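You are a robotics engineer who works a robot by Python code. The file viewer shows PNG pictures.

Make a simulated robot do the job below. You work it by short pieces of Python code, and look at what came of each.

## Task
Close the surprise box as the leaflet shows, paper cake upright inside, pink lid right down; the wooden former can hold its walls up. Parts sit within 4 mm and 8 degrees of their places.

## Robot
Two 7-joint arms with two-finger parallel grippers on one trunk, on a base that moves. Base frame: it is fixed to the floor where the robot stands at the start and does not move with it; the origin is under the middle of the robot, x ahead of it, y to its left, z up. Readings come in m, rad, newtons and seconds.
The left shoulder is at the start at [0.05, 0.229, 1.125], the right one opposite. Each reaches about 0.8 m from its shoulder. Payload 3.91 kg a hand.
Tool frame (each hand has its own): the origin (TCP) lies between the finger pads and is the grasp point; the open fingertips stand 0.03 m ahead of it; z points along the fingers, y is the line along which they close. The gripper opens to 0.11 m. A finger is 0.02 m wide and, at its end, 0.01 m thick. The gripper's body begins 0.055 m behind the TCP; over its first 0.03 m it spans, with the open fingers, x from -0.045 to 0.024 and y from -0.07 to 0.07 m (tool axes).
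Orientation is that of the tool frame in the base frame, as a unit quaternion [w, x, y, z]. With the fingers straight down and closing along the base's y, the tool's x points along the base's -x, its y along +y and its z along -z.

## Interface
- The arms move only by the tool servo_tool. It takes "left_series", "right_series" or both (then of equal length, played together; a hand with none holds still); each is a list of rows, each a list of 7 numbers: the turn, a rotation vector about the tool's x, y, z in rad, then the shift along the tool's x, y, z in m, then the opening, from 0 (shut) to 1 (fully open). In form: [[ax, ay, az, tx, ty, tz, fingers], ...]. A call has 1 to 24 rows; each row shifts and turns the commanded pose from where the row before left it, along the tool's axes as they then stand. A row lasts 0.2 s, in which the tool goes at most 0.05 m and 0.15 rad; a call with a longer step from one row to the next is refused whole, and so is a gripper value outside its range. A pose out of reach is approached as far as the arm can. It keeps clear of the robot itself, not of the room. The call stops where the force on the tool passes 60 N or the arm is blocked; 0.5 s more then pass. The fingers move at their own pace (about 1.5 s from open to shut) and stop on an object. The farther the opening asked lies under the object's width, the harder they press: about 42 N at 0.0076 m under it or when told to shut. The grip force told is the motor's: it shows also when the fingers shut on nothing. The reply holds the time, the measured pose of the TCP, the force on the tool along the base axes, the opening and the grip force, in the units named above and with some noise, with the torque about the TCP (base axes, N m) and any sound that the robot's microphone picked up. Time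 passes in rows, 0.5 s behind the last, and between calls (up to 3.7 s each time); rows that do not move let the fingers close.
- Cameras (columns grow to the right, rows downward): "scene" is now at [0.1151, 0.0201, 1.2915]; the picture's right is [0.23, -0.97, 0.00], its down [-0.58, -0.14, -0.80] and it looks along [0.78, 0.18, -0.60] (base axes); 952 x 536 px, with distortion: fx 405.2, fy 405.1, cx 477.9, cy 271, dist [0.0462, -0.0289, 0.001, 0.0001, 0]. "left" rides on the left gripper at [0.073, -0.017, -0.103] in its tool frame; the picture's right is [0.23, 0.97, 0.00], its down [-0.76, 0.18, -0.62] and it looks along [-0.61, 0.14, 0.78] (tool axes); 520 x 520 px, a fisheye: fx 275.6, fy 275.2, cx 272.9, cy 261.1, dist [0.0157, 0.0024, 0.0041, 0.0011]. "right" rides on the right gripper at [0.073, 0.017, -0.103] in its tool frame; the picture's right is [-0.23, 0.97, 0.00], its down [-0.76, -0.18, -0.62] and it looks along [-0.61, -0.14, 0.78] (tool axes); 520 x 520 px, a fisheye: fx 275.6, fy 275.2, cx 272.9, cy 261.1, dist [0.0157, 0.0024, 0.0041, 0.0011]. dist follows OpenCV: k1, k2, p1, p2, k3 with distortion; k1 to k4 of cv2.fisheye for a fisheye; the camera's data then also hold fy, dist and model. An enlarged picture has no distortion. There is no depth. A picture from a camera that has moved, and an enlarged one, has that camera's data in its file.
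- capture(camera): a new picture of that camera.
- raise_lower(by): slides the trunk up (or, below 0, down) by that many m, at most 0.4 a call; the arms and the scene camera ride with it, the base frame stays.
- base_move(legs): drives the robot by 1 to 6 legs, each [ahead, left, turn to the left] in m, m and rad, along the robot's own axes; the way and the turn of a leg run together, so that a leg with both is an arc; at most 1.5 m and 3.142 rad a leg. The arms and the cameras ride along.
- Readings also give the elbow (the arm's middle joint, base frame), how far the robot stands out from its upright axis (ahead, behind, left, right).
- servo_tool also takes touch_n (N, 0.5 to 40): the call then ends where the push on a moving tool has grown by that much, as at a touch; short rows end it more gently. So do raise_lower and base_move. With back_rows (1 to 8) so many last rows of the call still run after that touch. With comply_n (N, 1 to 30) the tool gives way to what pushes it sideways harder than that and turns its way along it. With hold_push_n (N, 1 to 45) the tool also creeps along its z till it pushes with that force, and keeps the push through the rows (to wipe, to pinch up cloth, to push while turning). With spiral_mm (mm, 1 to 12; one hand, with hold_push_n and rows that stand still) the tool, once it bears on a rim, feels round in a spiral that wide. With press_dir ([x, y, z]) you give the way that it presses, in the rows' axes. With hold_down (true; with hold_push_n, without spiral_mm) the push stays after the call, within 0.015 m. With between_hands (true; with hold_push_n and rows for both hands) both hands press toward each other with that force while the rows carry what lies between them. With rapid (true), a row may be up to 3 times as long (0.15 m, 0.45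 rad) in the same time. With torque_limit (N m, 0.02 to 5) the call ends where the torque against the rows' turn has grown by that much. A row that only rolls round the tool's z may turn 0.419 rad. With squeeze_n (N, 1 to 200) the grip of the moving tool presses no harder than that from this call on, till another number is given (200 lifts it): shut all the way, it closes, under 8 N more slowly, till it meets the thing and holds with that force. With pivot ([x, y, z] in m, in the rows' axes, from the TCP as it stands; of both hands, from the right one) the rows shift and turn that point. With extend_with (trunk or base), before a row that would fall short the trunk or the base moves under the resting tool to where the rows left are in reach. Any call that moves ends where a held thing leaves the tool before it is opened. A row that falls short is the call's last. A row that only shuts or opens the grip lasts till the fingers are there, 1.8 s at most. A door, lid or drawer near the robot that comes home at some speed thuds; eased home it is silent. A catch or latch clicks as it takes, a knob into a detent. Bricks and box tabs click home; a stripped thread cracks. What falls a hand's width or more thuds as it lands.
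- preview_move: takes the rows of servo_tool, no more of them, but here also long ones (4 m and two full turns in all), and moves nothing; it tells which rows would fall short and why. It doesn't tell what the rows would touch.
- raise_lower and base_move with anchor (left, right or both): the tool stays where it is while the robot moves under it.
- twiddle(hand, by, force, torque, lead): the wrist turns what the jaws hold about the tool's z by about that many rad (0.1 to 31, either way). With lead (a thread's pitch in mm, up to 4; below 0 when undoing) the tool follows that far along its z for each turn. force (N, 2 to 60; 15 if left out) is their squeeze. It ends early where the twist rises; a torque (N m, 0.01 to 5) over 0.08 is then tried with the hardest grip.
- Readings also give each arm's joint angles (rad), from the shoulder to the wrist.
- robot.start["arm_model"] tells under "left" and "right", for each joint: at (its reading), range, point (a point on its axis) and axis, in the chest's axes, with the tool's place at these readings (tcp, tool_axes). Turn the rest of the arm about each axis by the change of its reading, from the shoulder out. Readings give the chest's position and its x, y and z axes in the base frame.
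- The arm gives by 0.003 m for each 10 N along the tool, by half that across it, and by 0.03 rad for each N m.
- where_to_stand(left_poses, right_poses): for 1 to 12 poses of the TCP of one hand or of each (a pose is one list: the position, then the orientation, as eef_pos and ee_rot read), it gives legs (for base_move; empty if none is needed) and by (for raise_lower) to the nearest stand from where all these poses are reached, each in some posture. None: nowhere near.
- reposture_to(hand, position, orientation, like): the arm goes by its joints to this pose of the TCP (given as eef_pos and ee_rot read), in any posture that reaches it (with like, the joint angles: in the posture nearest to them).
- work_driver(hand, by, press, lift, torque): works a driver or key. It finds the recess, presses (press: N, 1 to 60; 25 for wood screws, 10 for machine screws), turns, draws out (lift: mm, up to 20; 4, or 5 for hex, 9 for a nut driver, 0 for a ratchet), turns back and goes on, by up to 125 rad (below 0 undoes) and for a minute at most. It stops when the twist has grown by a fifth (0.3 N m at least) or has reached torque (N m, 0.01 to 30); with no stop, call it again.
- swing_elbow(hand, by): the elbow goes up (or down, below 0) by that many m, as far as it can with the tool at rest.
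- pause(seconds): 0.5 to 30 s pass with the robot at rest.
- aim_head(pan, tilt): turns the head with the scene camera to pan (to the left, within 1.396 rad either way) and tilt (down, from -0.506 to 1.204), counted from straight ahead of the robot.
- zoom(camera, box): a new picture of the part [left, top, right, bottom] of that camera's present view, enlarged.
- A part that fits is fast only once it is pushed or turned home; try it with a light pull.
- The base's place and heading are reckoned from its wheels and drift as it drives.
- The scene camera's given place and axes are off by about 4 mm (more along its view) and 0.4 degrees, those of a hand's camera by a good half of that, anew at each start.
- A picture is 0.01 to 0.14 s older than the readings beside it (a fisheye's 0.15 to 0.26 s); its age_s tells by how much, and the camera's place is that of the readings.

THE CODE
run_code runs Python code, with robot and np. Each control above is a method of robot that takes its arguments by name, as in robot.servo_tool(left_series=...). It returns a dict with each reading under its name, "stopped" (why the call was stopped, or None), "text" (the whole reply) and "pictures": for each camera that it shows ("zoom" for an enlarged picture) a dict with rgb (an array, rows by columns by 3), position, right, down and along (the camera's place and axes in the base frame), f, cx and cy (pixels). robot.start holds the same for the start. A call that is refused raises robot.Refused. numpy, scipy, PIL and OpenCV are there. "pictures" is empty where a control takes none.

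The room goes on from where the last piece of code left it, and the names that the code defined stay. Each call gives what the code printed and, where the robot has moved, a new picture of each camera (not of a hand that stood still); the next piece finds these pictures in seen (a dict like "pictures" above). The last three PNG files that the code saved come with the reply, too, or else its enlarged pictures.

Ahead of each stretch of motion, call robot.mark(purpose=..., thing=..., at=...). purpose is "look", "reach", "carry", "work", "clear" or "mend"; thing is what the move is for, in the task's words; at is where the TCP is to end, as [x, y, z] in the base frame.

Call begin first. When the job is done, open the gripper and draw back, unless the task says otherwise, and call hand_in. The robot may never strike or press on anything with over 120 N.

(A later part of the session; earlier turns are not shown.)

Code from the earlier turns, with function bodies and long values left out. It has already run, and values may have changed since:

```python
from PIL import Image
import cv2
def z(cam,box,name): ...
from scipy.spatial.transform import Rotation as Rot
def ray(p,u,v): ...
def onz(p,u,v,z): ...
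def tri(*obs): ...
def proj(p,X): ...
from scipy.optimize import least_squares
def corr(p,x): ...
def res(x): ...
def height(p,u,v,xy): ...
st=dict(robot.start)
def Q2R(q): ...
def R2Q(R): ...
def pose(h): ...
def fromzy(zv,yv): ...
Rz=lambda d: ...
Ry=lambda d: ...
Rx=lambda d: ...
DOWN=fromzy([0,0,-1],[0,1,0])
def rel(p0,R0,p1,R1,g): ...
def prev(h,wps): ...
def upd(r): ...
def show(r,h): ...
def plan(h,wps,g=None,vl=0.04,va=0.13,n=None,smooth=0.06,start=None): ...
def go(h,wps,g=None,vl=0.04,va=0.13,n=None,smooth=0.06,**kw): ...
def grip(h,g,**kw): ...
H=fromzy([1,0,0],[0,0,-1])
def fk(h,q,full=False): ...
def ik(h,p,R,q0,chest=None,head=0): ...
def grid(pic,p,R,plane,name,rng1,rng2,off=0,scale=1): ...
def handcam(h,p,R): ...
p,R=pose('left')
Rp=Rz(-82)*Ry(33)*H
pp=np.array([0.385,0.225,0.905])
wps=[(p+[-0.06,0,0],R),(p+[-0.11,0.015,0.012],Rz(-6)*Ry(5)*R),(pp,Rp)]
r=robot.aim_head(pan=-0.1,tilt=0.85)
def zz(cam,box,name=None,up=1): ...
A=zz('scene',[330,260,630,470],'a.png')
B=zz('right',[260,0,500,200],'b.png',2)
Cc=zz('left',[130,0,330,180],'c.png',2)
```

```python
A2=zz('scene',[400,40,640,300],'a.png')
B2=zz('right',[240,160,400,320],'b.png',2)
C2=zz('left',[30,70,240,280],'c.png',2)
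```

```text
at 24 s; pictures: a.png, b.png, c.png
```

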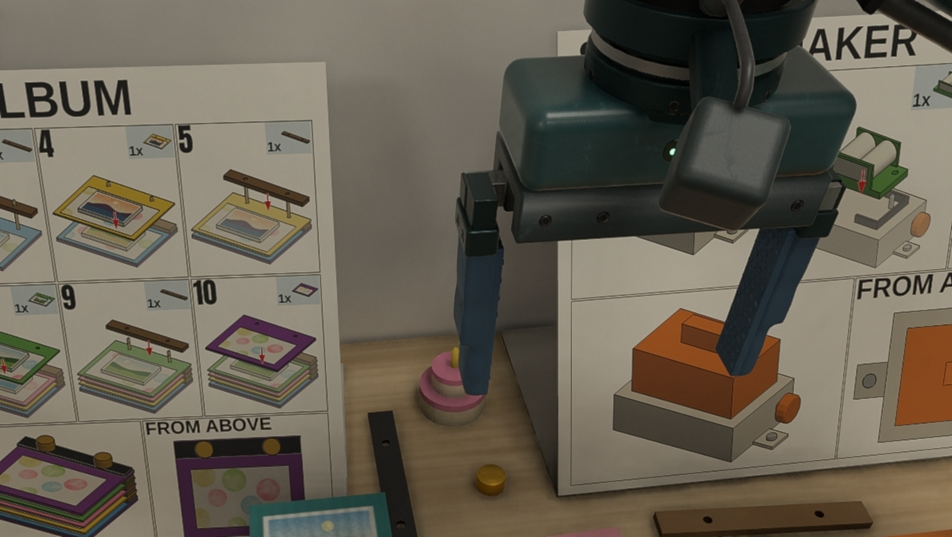

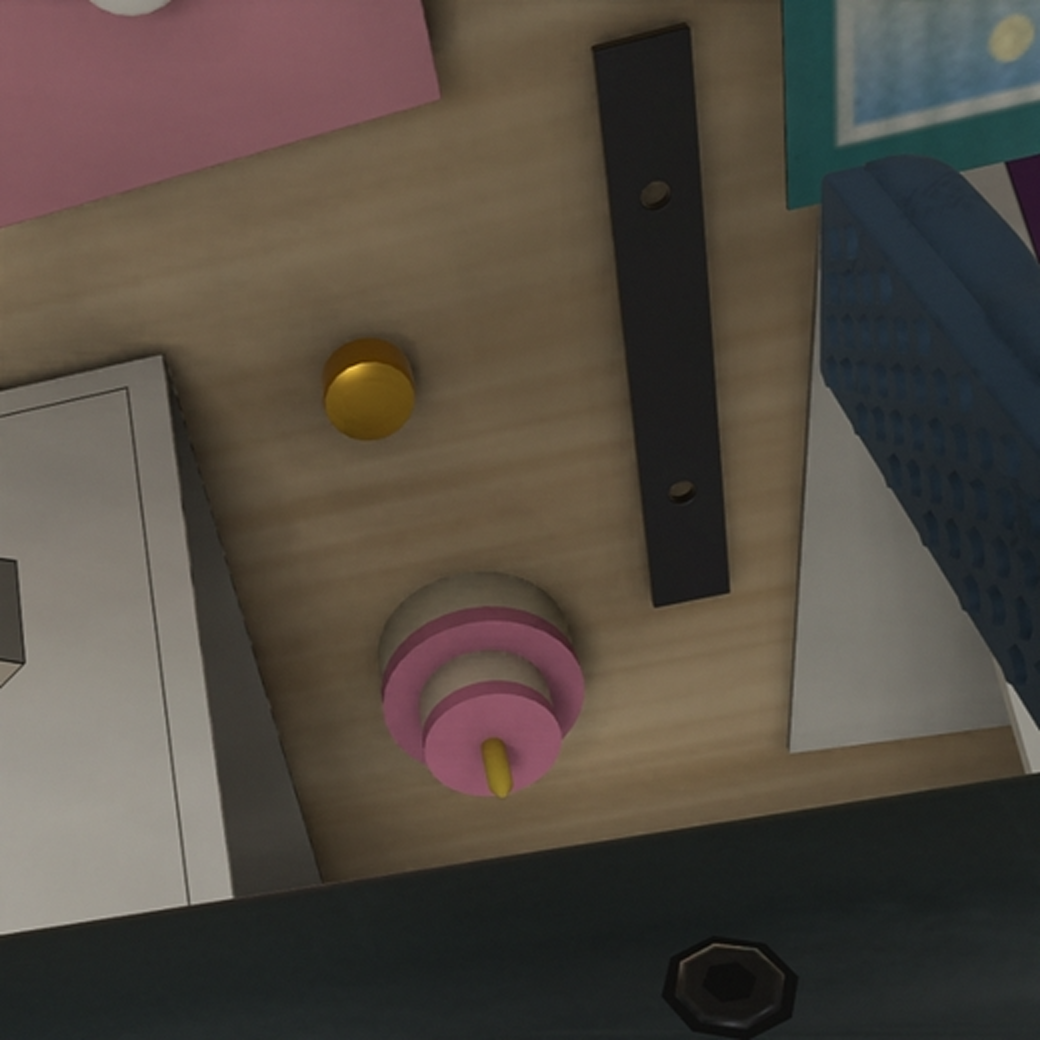

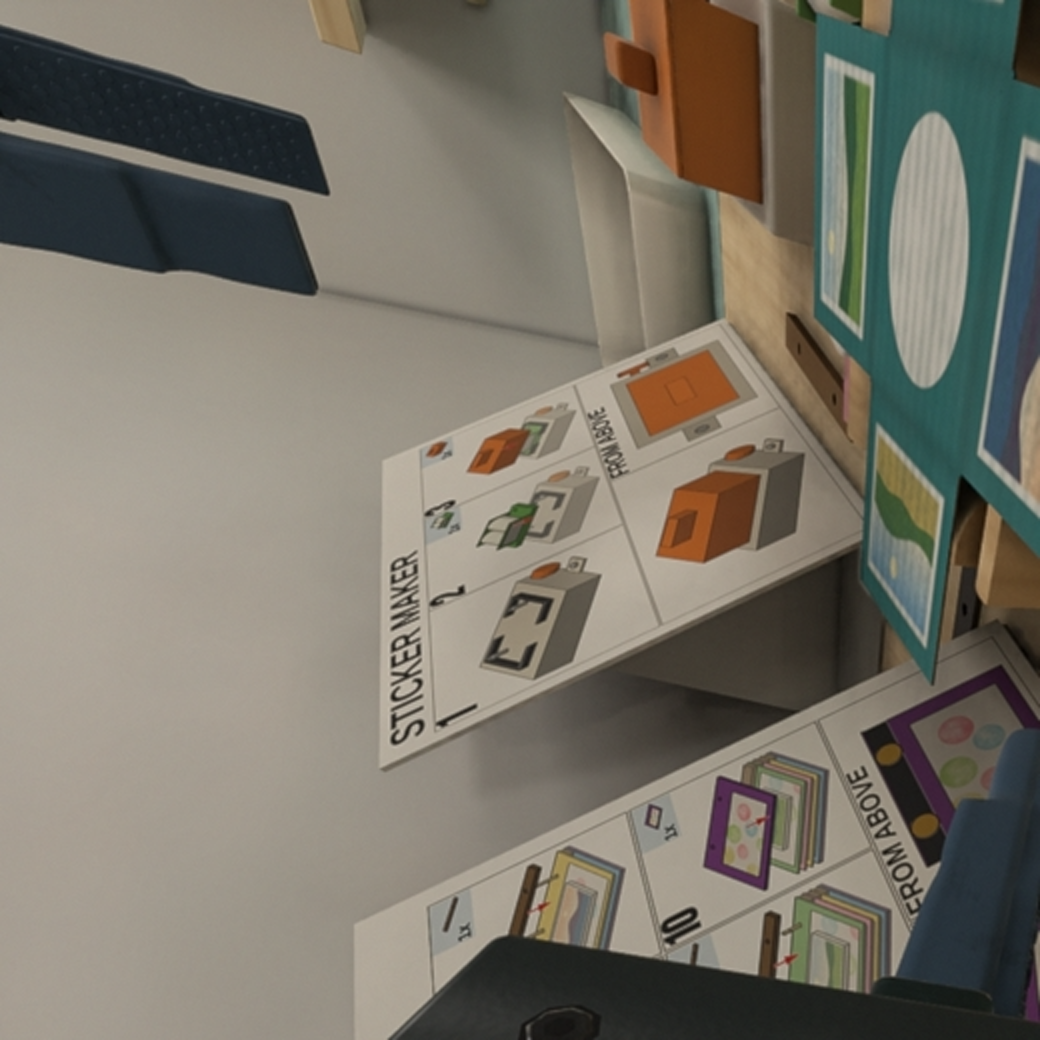

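```python
def frame(cam):
    if cam=='scene':
        s=robot.capture(camera='scene')['pictures']['scene'];return Rot.from_matrix(np.stack([s['right'],s['down'],s['along']],1))
    return pose(cam)[1]
def tag(p,cam,F=None): p['cam']=cam;p['F']=F if F is not None else frame(cam);return p
for p_,c_ in[(A,'scene'),(A2,'scene'),(B,'right'),(B2,'right'),(Cc,'left'),(C2,'left')]: tag(p_,c_)
_zz=zz
def zz(cam,box,name=None,up=1): return tag(_zz(cam,box,name,up),cam)
CE={k:np.zeros(6) for k in('scene','left','right')}
def cal(p,E=None):
    e=(E or CE)[p['cam']];return corr(p,np.concatenate([p['F'].apply(e[:3]),p['F'].apply(e[3:])]))
OBS={'farL':[(A,298,62),(B,349,842),(Cc,527,1021)],'farR':[(A,465,48),(B,202,874),(Cc,444,903),(B2,788,209)],
'LF':[(A,134,206),(B,541,654),(Cc,677,909)],'LN':[(A,114,389),(B,636,375),(Cc,796,405)],
'RF':[(A,642,153),(B,63,781),(Cc,394,607)],'RN':[(A,689,321),(B,25,583),(Cc,397,272)],
'nR':[(A,541,524),(B,185,213)],
'fNL':[(A,227,457),(B,527,287),(Cc,730,104)],'fNR':[(A,599,409),(B,113,441),(Cc,455,108)],
'fFL':[(A,235,149),(B,422,742),(Cc,588,932)],'fFR':[(A,538,117),(B,147,810)],
'stTL':[(A2,557,31),(C2,379,768)],'alTR':[(A2,326,62),(C2,354,924)],'stBL':[(A2,558,494),(B2,162,356),(A,680,51)],
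'hole2':[(A2,385,441),(B2,681,492)],'hole1':[(A2,401,524),(B2,655,195),(A,485,86)],'lidFL':[(A,578,116),(B2,441,98),(B,101,843)],
'candle':[(A2,456,347),(B2,502,796)]}
OBS.pop('nR')
def BA(OBS):
    keys=list(OBS);X0=np.array([tri(*OBS[k])[0] for k in keys])
    def un(x): return {k:x[i*6:i*6+6] for i,k in enumerate(CE)},x[18:].reshape(-1,3)
    def rs(x):
        E,X=un(x);out=[]
        for k,P in zip(keys,X):
            for p_,u,v in OBS[k]:
                q=cal(p_,E);o,d=ray(q,u,v);w=P-o;out.append(np.cross(d,w/np.linalg.norm(w))/0.0012)
        for k in E:
            s=1 if k=='scene' else 0.6
            out+= [E[k][:3]/(0.005*s),E[k][3:]/(0.0035*s)]
        return np.concatenate(out)
    s=least_squares(rs,np.concatenate([np.zeros(18),X0.ravel()]));E,X=un(s.x)
    return E,dict(zip(keys,X))
E,X=BA(OBS);CE.update(E);print(E)
for k in X: print(k,X[k],tri(*[(cal(p_),u,v) for p_,u,v in OBS[k]])[1])
cardc=np.mean([X[k] for k in('LF','LN','RF','RN')],0);formc=np.mean([X[k] for k in('fNL','fNR','fFL','fFR')],0);print(cardc,formc)
b2=cal(B2);print('cake',[onz(b2,492,745,h) for h in(0.836,0.838,0.84)],onz(b2,483,698,0.819),onz(b2,477,572,0.8))
print(np.linalg.norm(onz(b2,424,748,0.838)-onz(b2,562,740,0.838)),np.linalg.norm(onz(b2,383,700,0.819)-onz(b2,585,692,0.819)))
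```

```text
{'scene': array([ 0.0003,  0.0006,  0.0052, -0.0027, -0.0029,  0.004 ]), 'left': array([-0.0005,  0.0004,  0.0001,  0.    ,  0.0007, -0.0004]), 'right': array([ 0.0012, -0.0003, -0.0026,  0.0017, -0.0015, -0.0007])}
farL [0.8473 0.1051 0.8605] [0.0008, 0.0004, 0.0007]
farR [0.8484 0.0189 0.8607] [0.0004, 0.0007, 0.0006, 0.0003]
LF [0.7712 0.1789 0.861 ] [0.0002, 0.0002, 0.0001]
LN [0.6856 0.1777 0.8613] [0.0002, 0.0001, 0.0001]
RF [ 0.7744 -0.0568  0.8603] [0.0003, 0.0003, 0.0006]
RN [ 0.6896 -0.0581  0.8601] [0.0003, 0.0002, 0.0001]
fNL [0.6545 0.132  0.8588] [0.0001, 0.0001, 0.0001]
fNR [ 0.657  -0.014   0.8587] [0.0001, 0.0003, 0.0002]
fFL [0.7997 0.1347 0.8591] [0.0005, 0.0002, 0.0003]
fFR [ 0.8015 -0.0118  0.859 ] [0.0003, 0.0003]
stTL [ 1.0276 -0.1057  1.0648] [0.0002, 0.0002]
alTR [1.0003 0.0359 1.0651] [0.0003, 0.0003]
stBL [ 0.8802 -0.1096  0.8039] [0.0002, 0.0001, 0.0002]
hole2 [0.9486 0.0086 0.8012] [0.0006, 0.0006]
hole1 [0.8676 0.0062 0.8021] [0.0004, 0.0001, 0.0005]
lidFL [ 0.8284 -0.0383  0.8208] [0.0005, 0.0002, 0.0003]
candle [ 0.9902 -0.0496  0.8554] [0.0002, 0.0002]
[0.7302 0.0604 0.8607] [0.7282 0.0602 0.8589]
cake [array([ 0.9906, -0.0494,  0.836 ]), array([ 0.9888, -0.0494,  0.838 ]), array([ 0.987 , -0.0495,  0.84  ])] [ 0.9891 -0.0492  0.819 ] [ 0.962  -0.0448  0.8   ]
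0.03497656953474196 0.05311889834935336
at 24 s; pictures: none, as the robot has not moved
```

```python
def boxpts(lo,hi,n=7):
    g=[np.linspace(a,b,max(2,int((b-a)/0.006)+1)) for a,b in zip(lo,hi)];P=np.stack(np.meshgrid(*g),-1).reshape(-1,3)
    return P[(np.isclose(P,lo)|np.isclose(P,hi)).any(1)]
def cyl(a,b,r):
    a=np.array(a,float);b=np.array(b,float);d=(b-a)/np.linalg.norm(b-a);u=np.cross(d,[0.3,0.5,0.8]);u/=np.linalg.norm(u);v=np.cross(d,u)
    t=np.linspace(0,2*np.pi,20,endpoint=False)
    return np.concatenate([a+(b-a)*s+r*(np.outer(np.cos(t),u)+np.outer(np.sin(t),v)) for s in np.linspace(0,1,10)])
def parts(w):
    return {'body':boxpts([-0.026,-0.061,-0.102],[0.024,0.061,-0.055]),'block':boxpts([-0.046,-0.03,-0.102],[-0.02,0.03,-0.06]),
    'flange':cyl([0,0,-0.1],[0,0,-0.16],0.038),'cam':boxpts([0.03,-0.003,-0.14],[0.104,0.042,-0.09]),
    'fing':np.concatenate([boxpts([-0.012,w/2,-0.055],[0.012,w/2+0.015,0.03]),boxpts([-0.012,-w/2-0.015,-0.055],[0.012,-w/2,0.03])])}
def plate(P,a,b,sgn,slope):
    a=np.array(a);b=np.array(b);u=(b-a);L=np.linalg.norm(u);u/=L;v=np.array([slope,sgn,0.]);v-=u*(v@u);v/=np.linalg.norm(v);n=np.cross(u,v);n*=np.sign(n[0])
    d=P-a;c=np.stack([d@u,d@v,d@n],1);e=np.maximum(np.array([0,0,0])-c,c-np.array([L,0.42,0.005]))
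    return (np.linalg.norm(np.maximum(e,0),axis=1)+np.minimum(e.max(1),0)).min()
ELB=np.array([0.70,-0.2,1.12])
def clear(p,R,w=0.06,PT=None):
    D={k:p+R.apply(v) for k,v in (PT or parts(w)).items()}
    wr=p+R.apply([0,0,-0.19]);fa=(ELB-wr)/np.linalg.norm(ELB-wr);ax=np.cross(fa,R.apply([0,0,1]));ax/=np.linalg.norm(ax)
    D['wrist']=np.concatenate([cyl(wr-ax*0.048,wr+ax*0.048,0.036),cyl(wr-ax*0.06,wr+ax*0.06,0.012),cyl(wr+fa*0.04,wr+fa*0.2,0.042)])
    o={}
    for k,P in D.items():
        o[k+'/st']=plate(P,X['stBL'],X['stTL'],-1,0.04);o[k+'/al']=plate(P,[0.866,0.036,0.804],X['alTR'],1,0.0);o[k+'/wall']=1.072-P[:,0].max()
    k=min(o,key=o.get);return round(o[k],4),k
CK=np.array([0.9895,-0.0494,0.8]);PT=parts(0.06)
for lean in(0,10,15,20,25,30,40):
    row=[]
    for yw in(0,-10,-20,-30,-40,-50,-60,-75,-90):
        R=Rz(yw)*Ry(-lean)*DOWN;p=CK+[0,0,0.034]-R.apply([0,0,0.02])
        row.append('%d:%.0f %s'%(yw,clear(p,R,PT=PT)[0]*1000,clear(p,R,PT=PT)[1]))
    print(lean,' | '.join(row))
```

```text
0 0:-2 body/st | -10:-0 body/st | -20:0 body/st | -30:-1 body/st | -40:-2 cam/al | -50:-2 cam/al | -60:-2 cam/al | -75:-2 cam/al | -90:0 wrist/st
10 0:-2 body/st | -10:-1 body/st | -20:-0 body/st | -30:2 body/st | -40:-2 cam/al | -50:-2 cam/al | -60:-2 cam/al | -75:-2 cam/al | -90:-2 wrist/al
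15 0:-1 body/st | -10:-1 body/st | -20:2 body/st | -30:2 cam/al | -40:-2 cam/al | -50:-2 cam/al | -60:-2 cam/al | -75:-2 cam/al | -90:-2 wrist/al
20 0:-2 body/st | -10:0 body/st | -20:4 body/st | -30:-0 cam/al | -40:-2 cam/al | -50:-2 cam/al | -60:-2 cam/al | -75:-1 wrist/al | -90:-2 wrist/al
25 0:-2 body/st | -10:1 body/st | -20:4 body/al | -30:-2 cam/al | -40:-2 cam/al | -50:-2 cam/al | -60:-2 wrist/al | -75:-2 flange/al | -90:-2 wrist/al
30 0:-2 body/st | -10:2 body/st | -20:0 body/al | -30:-2 cam/al | -40:-2 cam/al | -50:-2 cam/al | -60:-2 cam/al | -75:-2 wrist/al | -90:-2 wrist/al
40 0:-2 body/st | -10:4 body/st | -20:-2 body/al | -30:-2 cam/al | -40:-2 cam/al | -50:-2 flange/al | -60:-2 cam/al | -75:-2 wrist/al | -90:-2 wrist/al
at 24 s; pictures: none, as the robot has not moved
```

```python
a2=cal(A2);p,R=pose('right')
def onplane(pic,u,v,p0,n):
    o,d=ray(pic,u,v);return o+d*((p0-o)@n)/(d@n)
for xx in(0.015,0.02,0.024):
    print(xx,[R.inv().apply(onplane(a2,u,v,p+R.apply([xx,0,0]),R.apply([1,0,0]))-p) for u,v in[(856,104),(835,170),(517,242),(522,125)]])
for xx in(-0.02,-0.026): print(xx,R.inv().apply(onplane(a2,503,75,p+R.apply([xx,0,0]),R.apply([1,0,0]))-p))
for lean in(24,28):
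  for yw in(-10,-13,-16):
    for off in(0.002,0.004,0.006):
        R=Rz(yw)*Ry(-lean)*DOWN;p=CK+[0,0,0.034]-R.apply([0,-off,0.022])
        print(lean,yw,off,clear(p,R,PT=PT),min(clear(p+s*np.array([-0.6,0,0.8]),R,PT=PT) for s in np.arange(0,0.12,0.02)))
```

```text
0.015 [array([ 0.015 , -0.0599, -0.0948]), array([ 0.015 , -0.0624, -0.0706]), array([ 0.015 ,  0.0521, -0.0488]), array([ 0.015 ,  0.0554, -0.0937])]
0.02 [array([ 0.02  , -0.0564, -0.0973]), array([ 0.02  , -0.0588, -0.0735]), array([ 0.02  ,  0.0535, -0.0521]), array([ 0.02  ,  0.0568, -0.0962])]
0.024 [array([ 0.024 , -0.0536, -0.0993]), array([ 0.024 , -0.056 , -0.0759]), array([ 0.024 ,  0.0546, -0.0548]), array([ 0.024 ,  0.0578, -0.0982])]
-0.02 [-0.02    0.0551 -0.0951]
-0.026 [-0.026   0.0537 -0.0925]
24 -10 0.002 (np.float64(0.0031), 'body/st') (np.float64(0.0018), 'body/st')
24 -10 0.004 (np.float64(0.0051), 'body/st') (np.float64(0.0038), 'body/st')
24 -10 0.006 (np.float64(0.007), 'body/st') (np.float64(0.0057), 'body/st')
24 -13 0.002 (np.float64(0.0044), 'body/st') (np.float64(0.0023), 'body/st')
24 -13 0.004 (np.float64(0.0058), 'body/al') (np.float64(0.0043), 'body/st')
24 -13 0.006 (np.float64(0.0038), 'body/al') (np.float64(0.0038), 'body/al')
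24 -16 0.002 (np.float64(0.0049), 'body/al') (np.float64(0.0036), 'body/st')
24 -16 0.004 (np.float64(0.0029), 'body/al') (np.float64(0.0029), 'body/al')
24 -16 0.006 (np.float64(0.001), 'body/al') (np.float64(0.001), 'body/al')
28 -10 0.002 (np.float64(0.0039), 'body/st') (np.float64(0.0024), 'body/st')
28 -10 0.004 (np.float64(0.0059), 'body/st') (np.float64(0.0043), 'body/st')
28 -10 0.006 (np.float64(0.0067), 'body/al') (np.float64(0.0063), 'body/st')
28 -13 0.002 (np.float64(0.0054), 'body/st') (np.float64(0.0038), 'body/st')
28 -13 0.004 (np.float64(0.0049), 'body/al') (np.float64(0.0049), 'body/al')
28 -13 0.006 (np.float64(0.0029), 'body/al') (np.float64(0.0029), 'body/al')
28 -16 0.002 (np.float64(0.0032), 'body/al') (np.float64(0.0032), 'body/al')
28 -16 0.004 (np.float64(0.0013), 'body/al') (np.float64(0.0013), 'body/al')
28 -16 0.006 (np.float64(0.0001), 'body/al') (np.float64(0.0001), 'body/al')
at 24 s; pictures: none, as the robot has not moved
```

```python
LEAN=22
Rc=Rz(-18)*Ry(-LEAN)*DOWN;gc=CK+[0,0,0.031]-Rc.apply([0,-0.001,0.0235])
ap=np.array([-0.6,0.0,0.8]);pre=gc+0.085*ap
print(gc,pre,[clear(gc+s*ap,Rc,PT=PT) for s in(0,0.02,0.04,0.06,0.085)])
robot.mark(purpose='reach',thing='paper cake',at=[float(v) for v in gc])
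r=go('right',[(pre,Rc)],g=0.55,vl=0.025)
print(st['right_joint angles'],st['right_elbow'])
A3=zz('scene',[400,40,640,300],'a.png')
B3=zz('right',[170,120,380,330],'b.png',2)
```

```text
[ 0.9814 -0.0457  0.8528] [ 0.9304 -0.0457  0.9208] [(np.float64(0.005), 'body/st'), (np.float64(0.0028), 'body/st'), (np.float64(0.0097), 'body/al'), (np.float64(0.0148), 'body/al'), (np.float64(0.0126), 'fing/st')]
t 26.0 stop None right [ 0.9304 -0.0451  0.9197] z [ 0.357 -0.118 -0.927] y [ 0.308  0.951 -0.002] F [0.4, 0.8, 0.4] T [-0.05, 0.01, -0.02] w 0.0602 gf 0.1 {}
[1.456, 0.456, -1.503, 1.623, -2.056, 1.555, -1.67] [0.7223, -0.2909, 1.0898]
at 26 s; pictures: scene, right, a.png, b.png
```

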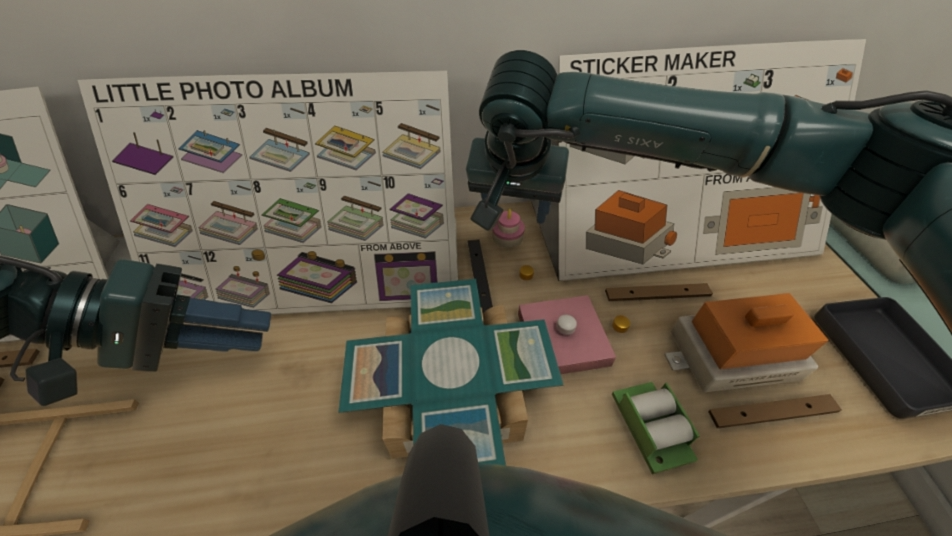

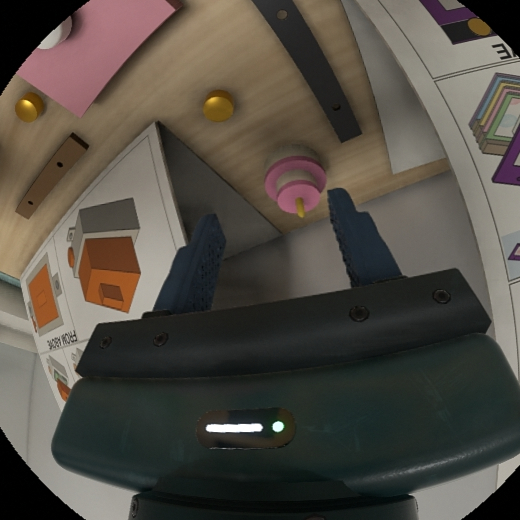

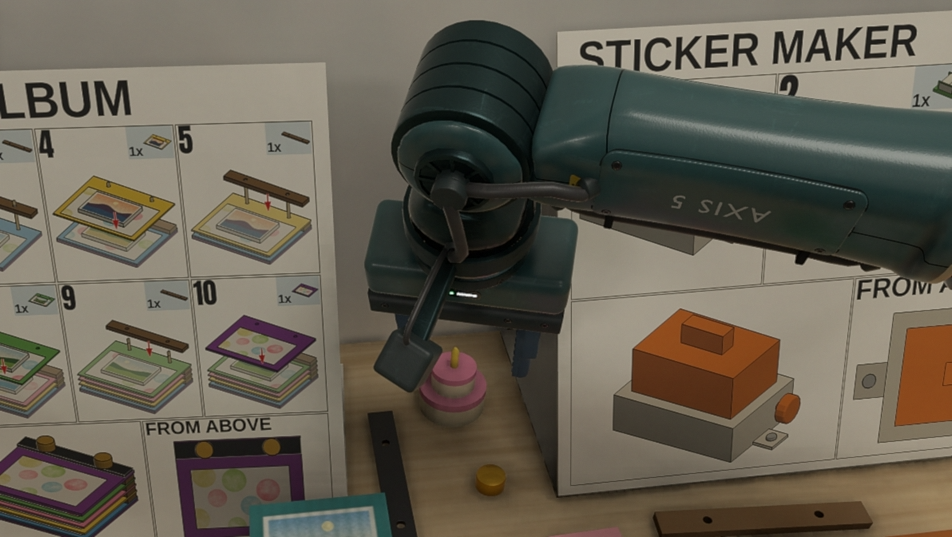

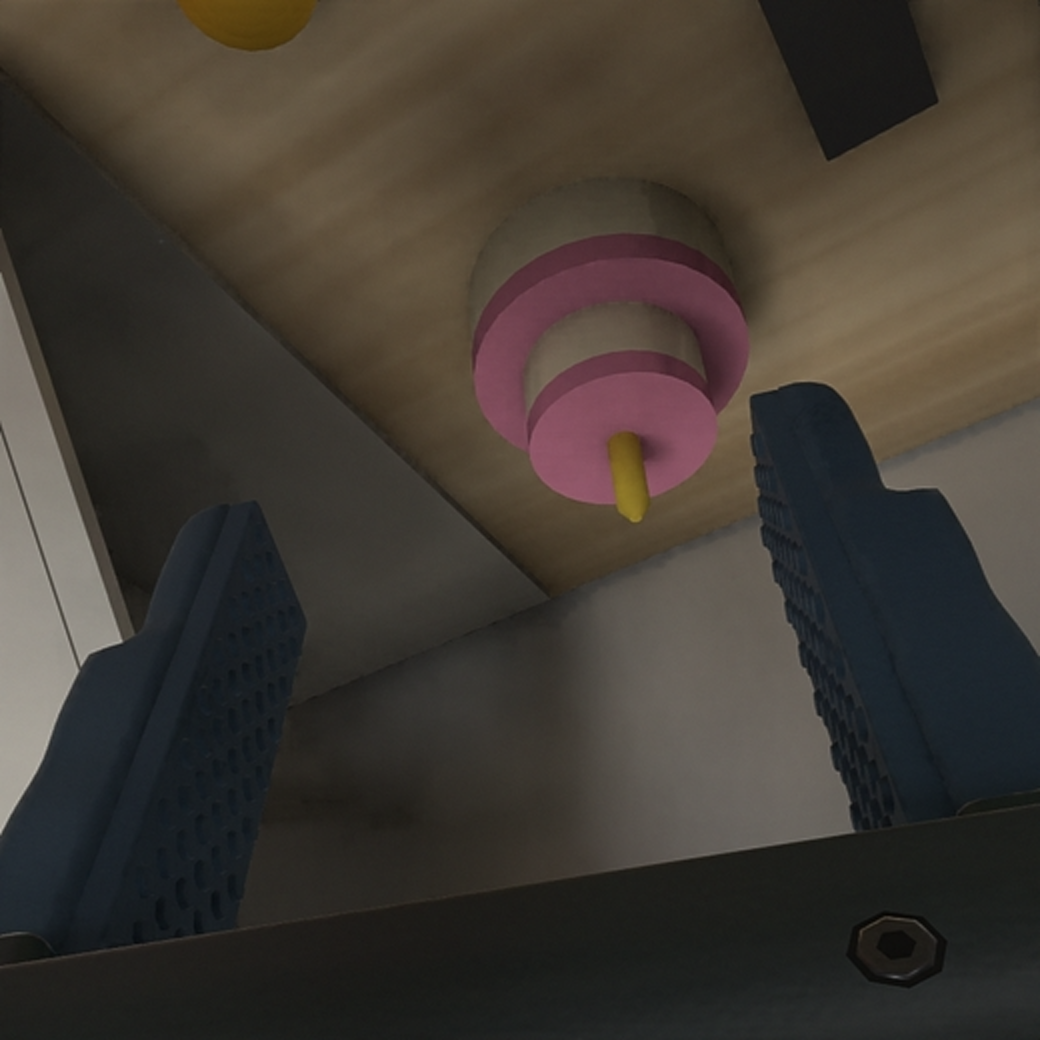

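```python
b3=cal(B3);a3=cal(A3)
print(tri((b3,635,518),(b2,502,795),(a3,456,347)))
t2=tri((b3,623,438),(b2,492,745),(a3,454,366));print(t2)
def fitcircle(pic,uvs,z):
    P=np.array([onz(pic,u,v,z)[:2] for u,v in uvs]);s=least_squares(lambda x:np.linalg.norm(P-x[:2],axis=1)-x[2],[*P.mean(0),0.02]);return s.x
for h in(0.818,0.82,0.822): print(h,fitcircle(b3,[(474,375),(500,430),(520,296),(580,264),(640,257),(710,281),(749,345),(730,400)],h))
CK=np.array([*t2[0][:2],0.8]);gc=CK+[0,0,0.0315]-Rc.apply([0,-0.001,0.0235])
r=go('right',[(gc+0.03*ap+[0,0.003,0],Rc),(gc,Rc)],vl=0.008,touch_n=4)
A4=zz('scene',[400,40,640,300],'a.png')
B4=zz('right',[170,120,380,330],'b.png',2)
```

```text
(array([ 0.9883, -0.0495,  0.8574]), [0.0006, 0.0003, 0.0004])
(array([ 0.9894, -0.0493,  0.8378]), [0.0007, 0.0003, 0.0005])
0.818 [ 0.993  -0.0505  0.0264]
0.82 [ 0.9911 -0.0498  0.0261]
0.822 [ 0.9892 -0.0492  0.0258]
t 30.0 stop None right [ 0.9818 -0.0461  0.854 ] z [ 0.357 -0.116 -0.927] y [ 0.306  0.952 -0.001] F [0.0, 1.2, -0.2] T [-0.02, -0.01, 0.02] w 0.0602 gf 0.0 {}
at 30 s; pictures: scene, right, a.png, b.png
```

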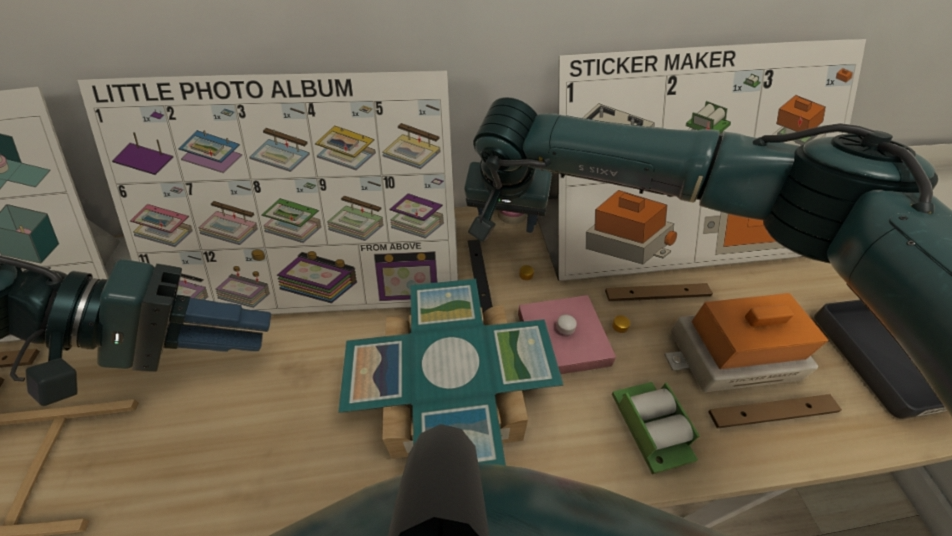

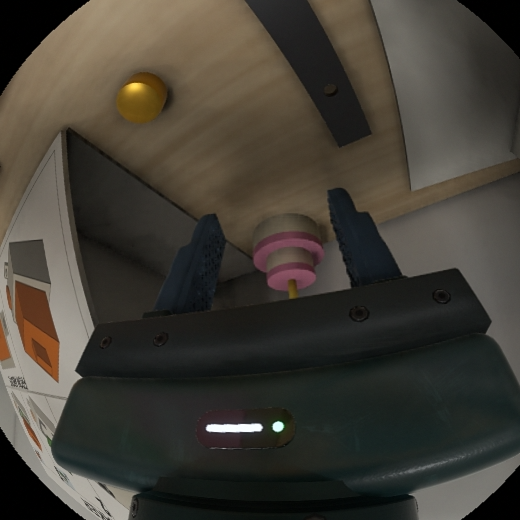

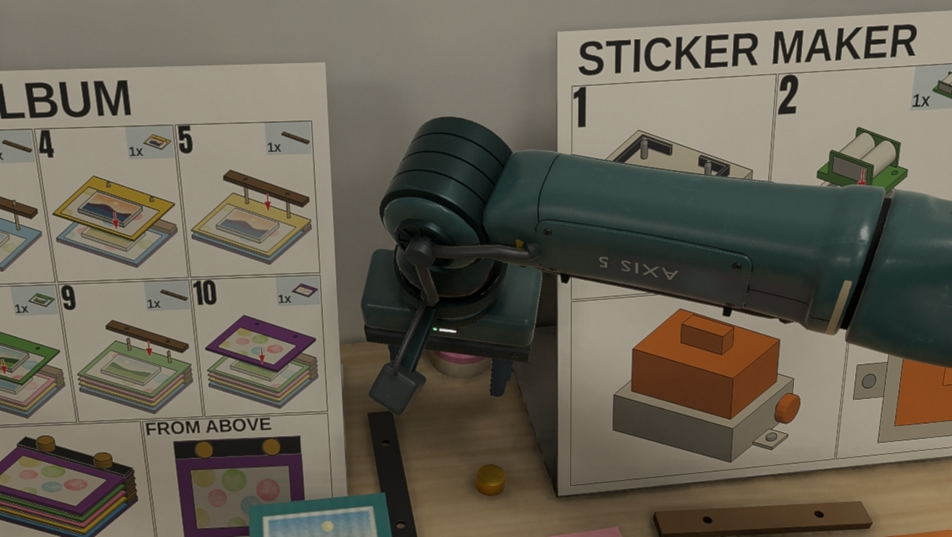

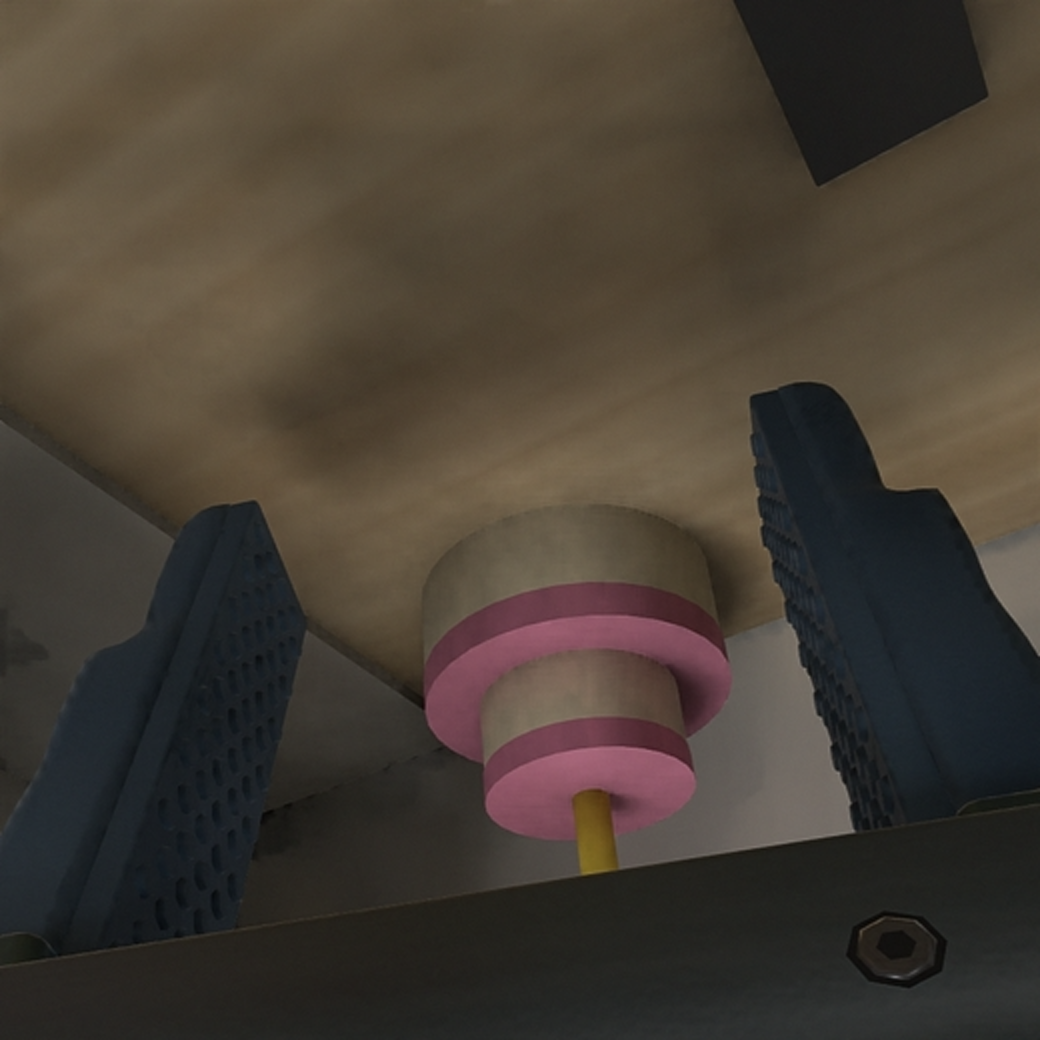

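```python
b4=cal(B4);p,R=pose('right')
print({k:v for k,v in B4.items() if k not in('rgb','F')})
print('tips',proj(b4,[p+R.apply(v) for v in([0.01,0.03,0.03],[0.01,-0.03,0.03],[-0.01,-0.03,0.03],[0,0,0])]))
print('cake',proj(b4,[CK+[0,0,0.038],CK+[0,0,0.02]+R.apply([0,0.026,0]),CK+[0,0,0.02]-R.apply([0,0.026,0])]))
print(tri((b4,591,795),(b3,623,438),(b2,492,745),(a3,454,366)))
```

```text
{'position': array([0.8855, 0.0028, 0.922 ]), 'right': array([0.4996, 0.862 , 0.0853]), 'down': array([ 0.394 , -0.3138,  0.8639]), 'along': array([ 0.7715, -0.398 , -0.4964]), 'f': 1184.4, 'cx': 508.5, 'cy': 711.3, 'age_s': 0.184, 'cam': 'right'}
tips [[749.3397 406.4063]
 [275.9265 506.7808]
 [326.2282 632.8973]
 [525.9059 665.8786]]
cake [[521.244  589.6053]
 [709.9177 434.0137]
 [317.3008 516.351 ]]
(array([ 0.9634, -0.0422,  0.8684]), [0.0131, 0.0043, 0.0084, 0.0061])
at 30 s; pictures: none, as the robot has not moved
```

```python
a4=cal(A4)
print(onz(b4,591,795,0.838),onz(b4,575,504,0.8),onz(a4,460,378,0.8))
print(fitcircle(b4,[(425,705),(455,750),(470,650),(530,622),(600,614),(680,627),(731,676),(712,720)],0.822))
print(fitcircle(b4,[(485,803),(520,834),(520,763),(600,746),(670,755),(696,785),(660,821)],0.838))
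print('wall',onz(b4,760,625,0.8),onz(b4,1020,533,0.8))
A5=zz('scene',[460,170,580,260],'a.png')
B5=zz('right',[170,120,380,330],'b.png',2)
C5=zz('left',[30,70,240,280],'c.png',2)
print(r['text'])
```

```text
[ 1.0468 -0.0684  0.838 ] [ 1.0221 -0.054   0.8   ] [ 1.0157 -0.0605  0.8   ]
[ 1.0437 -0.0671  0.026 ]
[ 1.0471 -0.0688  0.0177]
wall [ 1.0748 -0.0412  0.8   ] [1.0752 0.0065 0.8   ]
time: 30.0
left_eef_pos: [0.7747, 0.2841, 0.9038]
left_ee_rot: [0.032, -0.061, 0.876, -0.477]
left_contact_force: [0.7, -0.3, -0.2]
left_ft_torque: [-0.02, 0.01, 0.02]
left_width: 0.0272
left_finger_force: 0.1
left_joint angles: [2.096, 1.292, -2.578, 1.983, -0.374, 0.675, 3.019]
left_elbow: [0.5329, 0.5816, 1.1571]
right_eef_pos: [0.9818, -0.0461, 0.854]
right_ee_rot: [0.189, 0.152, 0.97, -0.03]
right_contact_force: [0.0, 1.2, -0.2]
right_ft_torque: [-0.02, -0.01, 0.02]
right_width: 0.0602
right_finger_force: 0.0
right_joint angles: [1.368, 0.354, -1.555, 1.326, -2.117, 1.375, -1.796]
right_elbow: [0.7302, -0.2607, 1.0622]
right joints allow a turn about the tool's z of: [5.236, -1.222]
trunk travel left (down, up): [-0.342, 0.161]
robot x, y, heading: [0.3924, 0.0568, -0.002]
stands out: [0.623, 0.295, 0.593, 0.38]
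chest position: [0.3883, 0.0592, 1.1227]
chest axes: [[1.0, -0.0028, 0.0], [0.0028, 1.0, 0.0001], [0.0, -0.0001, 1.0]]
head pan, tilt: [-0.101, 0.85]
at 30 s; pictures: a.png, b.png, c.png
```

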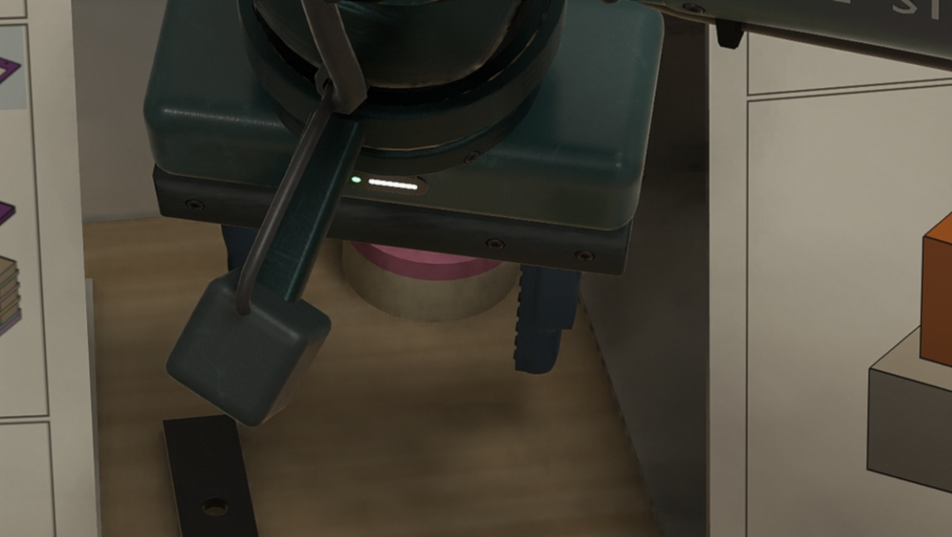

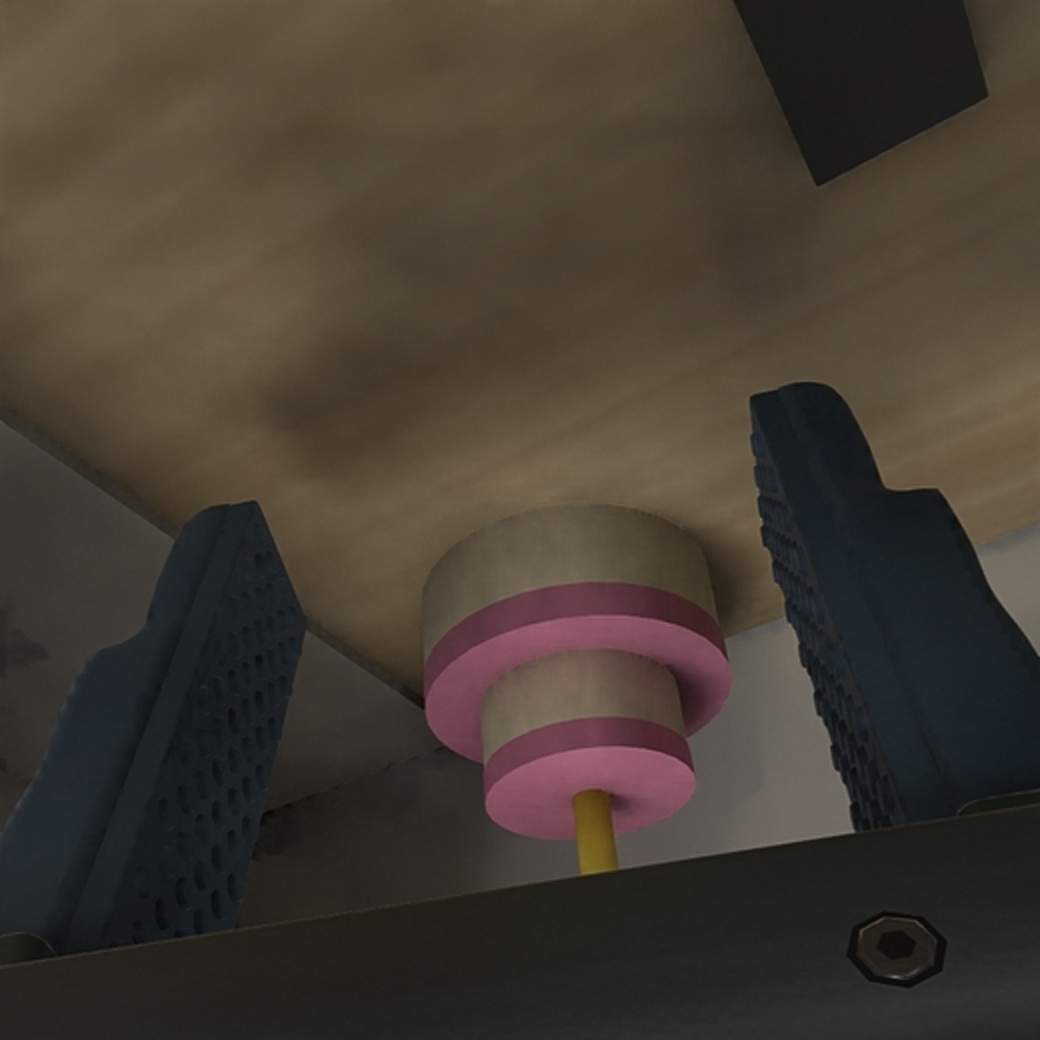

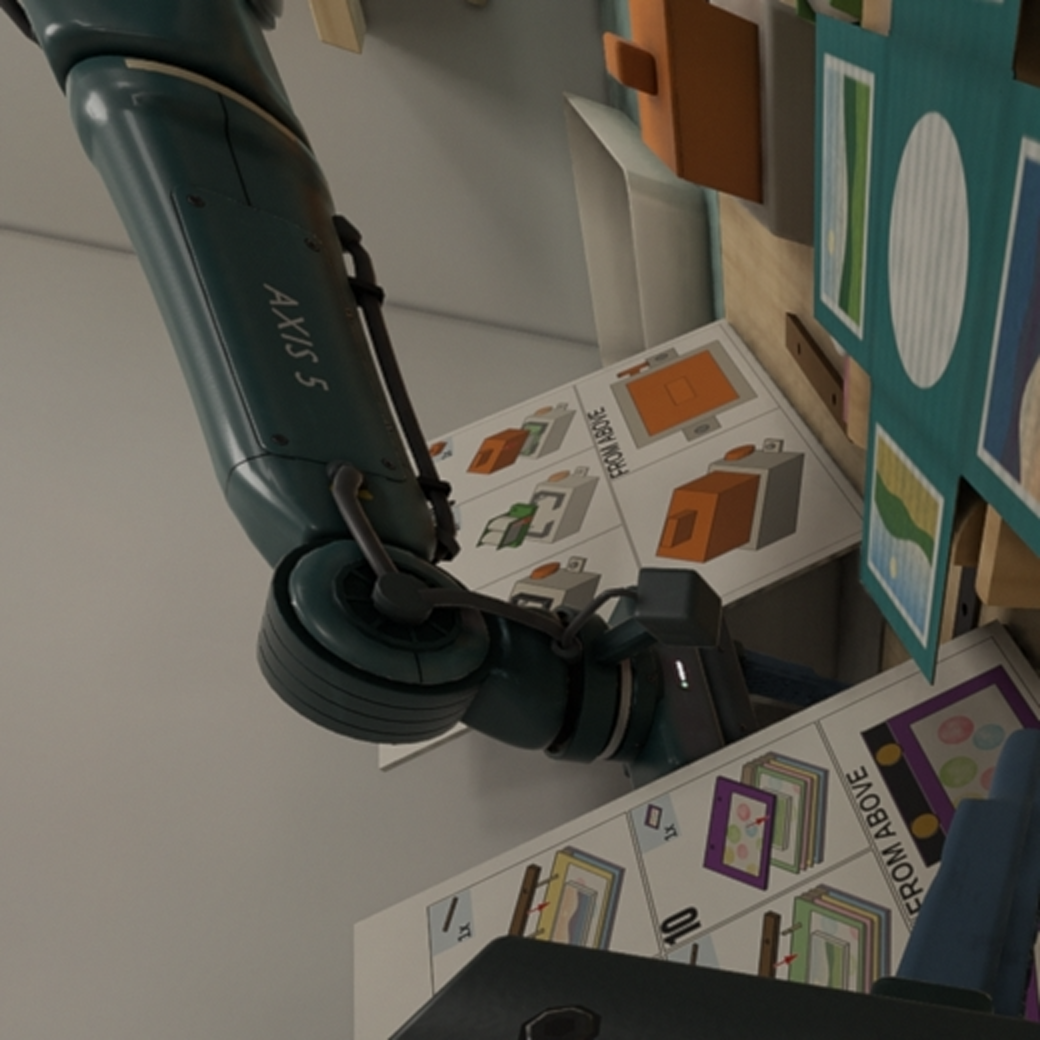

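```python
def parts(w):
    return {'body':boxpts([-0.026,-0.058,-0.102],[0.024,0.058,-0.055]),'block':boxpts([-0.046,-0.03,-0.102],[-0.02,0.03,-0.06]),
    'flange':cyl([0,0,-0.1],[0,0,-0.16],0.038),'cam':boxpts([0.03,-0.003,-0.14],[0.104,0.042,-0.09]),
    'fing':np.concatenate([boxpts([-0.012,w/2,-0.055],[0.012,w/2+0.015,0.03]),boxpts([-0.012,-w/2-0.015,-0.055],[0.012,-w/2,0.03])])}
PT=parts(0.06);ELB=np.array([0.745,-0.225,1.05])
CK=np.array([1.0455,-0.068,0.8])
for lean in(12,15,18,22,26):
    row=[]
    for yw in(-10,-15,-20,-25,-30,-35,-40):
        R=Rz(yw)*Ry(-lean)*DOWN;p=CK+[0,0,0.0315]-R.apply([0,0,0.0235]);c_=clear(p,R,PT=PT)
        row.append('%d:%.0f %s'%(yw,c_[0]*1000,c_[1]))
    print(lean,' | '.join(row),ik('right',p,R,np.array(st['right_joint angles']))[0][3].round(2))
```

```text
12 -10:-6 block/wall | -15:-8 block/wall | -20:-10 block/wall | -25:-11 block/wall | -30:-12 block/wall | -35:-14 body/wall | -40:-18 body/wall 0.61
15 -10:-2 wrist/st | -15:-3 block/wall | -20:-5 block/wall | -25:-7 block/wall | -30:-8 block/wall | -35:-11 body/wall | -40:-14 body/wall 0.69
18 -10:-2 wrist/st | -15:1 block/wall | -20:-2 fing/wall | -25:-5 fing/wall | -30:-8 fing/wall | -35:-10 fing/wall | -40:-13 fing/wall 0.76
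22 -10:3 wrist/st | -15:2 fing/wall | -20:-2 fing/wall | -25:-5 fing/wall | -30:-8 fing/wall | -35:-10 fing/wall | -40:-13 fing/wall 0.83
26 -10:0 body/st | -15:2 fing/wall | -20:-2 fing/wall | -25:-5 fing/wall | -30:-8 fing/wall | -35:-10 fing/wall | -40:-13 fing/wall 0.89
at 30 s; pictures: none, as the robot has not moved
```

```python
def parts(w):
    F=[]
    for s in(1,-1):
        for lo,hi in(([-0.0105,w/2,0.008],[0.0105,w/2+0.0105,0.03]),([-0.012,w/2,-0.055],[0.012,w/2+0.015,0.008])): F.append(boxpts(lo,hi)*[1,s,1])
    return {'body':boxpts([-0.026,-0.058,-0.102],[0.024,0.058,-0.055]),'block':boxpts([-0.046,-0.03,-0.102],[-0.02,0.03,-0.058]),
    'flange':cyl([0,0,-0.1],[0,0,-0.16],0.038),'cam':boxpts([0.03,-0.003,-0.14],[0.104,0.042,-0.09]),'fing':np.concatenate(F)}
def clear(p,R,PT=None,n=1):
    D={k:p+R.apply(v) for k,v in PT.items()}
    wr=p+R.apply([0,0,-0.19]);fa=(ELB-wr)/np.linalg.norm(ELB-wr);ax=np.cross(fa,R.apply([0,0,1]));ax/=np.linalg.norm(ax)
    D['wrist']=np.concatenate([cyl(wr-ax*0.048,wr+ax*0.048,0.036),cyl(wr+fa*0.04,wr+fa*0.2,0.045)])
    o={}
    for k,P in D.items():
        o[k+'/st']=plate(P,X['stBL'],X['stTL'],-1,0.04);o[k+'/al']=plate(P,[0.866,0.036,0.804],X['alTR'],1,0.0);o[k+'/wall']=1.0745-P[:,0].max()
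    return [(round(float(o[k])*1000,1),k) for k in sorted(o,key=o.get)[:n]]
PT=parts(0.05)
for lean in(20,22,24):
    for yw in(-10,-13,-16,-19):
        R=Rz(yw)*Ry(-lean)*DOWN;p=CK+[0,0,0.0315]-R.apply([-0.001,-0.001,0.0235]);print(lean,yw,p,clear(p,R,PT,4))
Rc=Rz(-16)*Ry(-22)*DOWN;gc=CK+[0,0,0.0315]-Rc.apply([-0.001,-0.001,0.0235]);p,R=pose('right')
for s in np.linspace(0,1,7):
    q=p+(gc-p)*s
    print(q,[(dy,clear(q+[0,dy,0],Rc,PT)[0]) for dy in(0,0.004,0.008)])
```

```text
20 -10 [ 1.0368 -0.0655  0.8532] [(2.7, 'wrist/st'), (5.8, 'body/st'), (9.4, 'block/wall'), (11.7, 'fing/wall')]
20 -13 [ 1.037  -0.065   0.8532] [(4.0, 'body/st'), (6.4, 'wrist/st'), (8.0, 'block/wall'), (9.9, 'fing/wall')]
20 -16 [ 1.0371 -0.0646  0.8532] [(3.6, 'body/st'), (6.6, 'block/wall'), (7.8, 'wrist/st'), (8.2, 'fing/wall')]
20 -19 [ 1.0373 -0.0641  0.8532] [(5.3, 'block/wall'), (6.6, 'fing/wall'), (6.8, 'body/st'), (9.8, 'wrist/st')]
22 -10 [ 1.0361 -0.0653  0.8529] [(3.8, 'body/st'), (4.6, 'wrist/st'), (11.6, 'fing/wall'), (12.5, 'flange/st')]
22 -13 [ 1.0362 -0.0648  0.8529] [(2.0, 'body/st'), (8.3, 'wrist/st'), (9.8, 'fing/wall'), (11.1, 'block/wall')]
22 -16 [ 1.0364 -0.0644  0.8529] [(3.9, 'body/st'), (8.1, 'fing/wall'), (9.7, 'block/wall'), (12.2, 'wrist/st')]
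22 -19 [ 1.0366 -0.0639  0.8529] [(6.5, 'fing/wall'), (6.8, 'body/st'), (8.3, 'block/wall'), (14.1, 'wrist/st')]
24 -10 [ 1.0354 -0.0652  0.8526] [(1.9, 'body/st'), (8.4, 'wrist/st'), (11.5, 'fing/wall'), (13.2, 'flange/st')]
24 -13 [ 1.0355 -0.0647  0.8526] [(0.5, 'body/st'), (9.8, 'fing/wall'), (11.3, 'wrist/st'), (14.3, 'block/wall')]
24 -16 [ 1.0357 -0.0642  0.8526] [(3.9, 'body/st'), (8.1, 'fing/wall'), (12.8, 'block/wall'), (15.0, 'wrist/st')]
24 -19 [ 1.0359 -0.0636  0.8526] [(6.4, 'fing/wall'), (6.9, 'body/st'), (11.4, 'block/wall'), (14.7, 'cam/al')]
[ 0.9818 -0.0461  0.854 ] [(0, (7.1, 'body/st')), (0.004, (5.6, 'body/al')), (0.008, (1.6, 'body/al'))]
[ 0.9909 -0.0491  0.8538] [(0, (4.9, 'body/st')), (0.004, (8.9, 'body/st')), (0.008, (8.1, 'body/al'))]
[ 1.     -0.0522  0.8536] [(0, (3.1, 'body/st')), (0.004, (7.1, 'body/st')), (0.008, (10.8, 'body/st'))]
[ 1.0091 -0.0552  0.8535] [(0, (2.7, 'body/st')), (0.004, (6.0, 'body/st')), (0.008, (9.8, 'body/st'))]
[ 1.0182 -0.0583  0.8533] [(0, (3.3, 'body/st')), (0.004, (6.4, 'body/st')), (0.008, (10.2, 'body/st'))]
[ 1.0273 -0.0613  0.8531] [(0, (3.7, 'body/st')), (0.004, (6.9, 'body/st')), (0.008, (10.6, 'body/st'))]
[ 1.0364 -0.0644  0.8529] [(0, (3.9, 'body/st')), (0.004, (7.4, 'body/st')), (0.008, (8.1, 'fing/wall'))]
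at 30 s; pictures: none, as the robot has not moved
```

```python
Rc=Rz(-18)*Ry(-22)*DOWN;gc=CK+[0,0,0.033]-Rc.apply([-0.0005,-0.002,0.0235]);p,R=pose('right')
m1=p+(gc-p)*0.35+[0,0.003,0.005];m2=p+(gc-p)*0.8+[0,0.0015,0.005]
print(gc,[clear(q,Rc,PT,2) for q in(m1,(m1+m2)/2,m2,gc)])
robot.mark(purpose='mend',thing='paper cake',at=[float(v) for v in gc])
r=go('right',[(m1,Rc),(m2,Rc),(gc,Rc)],g=0.47,vl=0.008,touch_n=4)
A5=zz('scene',[440,100,640,260],'a.png')
B5=zz('right',[170,120,380,330],'b.png',2)
print(proj(cal(B5),[CK+[0,0,0.038]]))
```

```text
[ 1.0373 -0.0632  0.8546] [[(6.4, 'body/st'), (14.6, 'cam/al')], [(4.6, 'body/st'), (14.1, 'cam/al')], [(5.4, 'body/st'), (14.2, 'cam/al')], [(6.3, 'fing/wall'), (6.4, 'body/st')]]
t 33.0 stop None right [ 1.0369 -0.0617  0.8554] z [ 0.355 -0.116 -0.928] y [ 0.308  0.951 -0.001] F [0.6, 0.3, 1.2] T [-0.03, 0.02, 0.0] w 0.0512 gf 0.0 {}
[[499.6255 594.9032]]
at 33 s; pictures: scene, right, a.png, b.png
```

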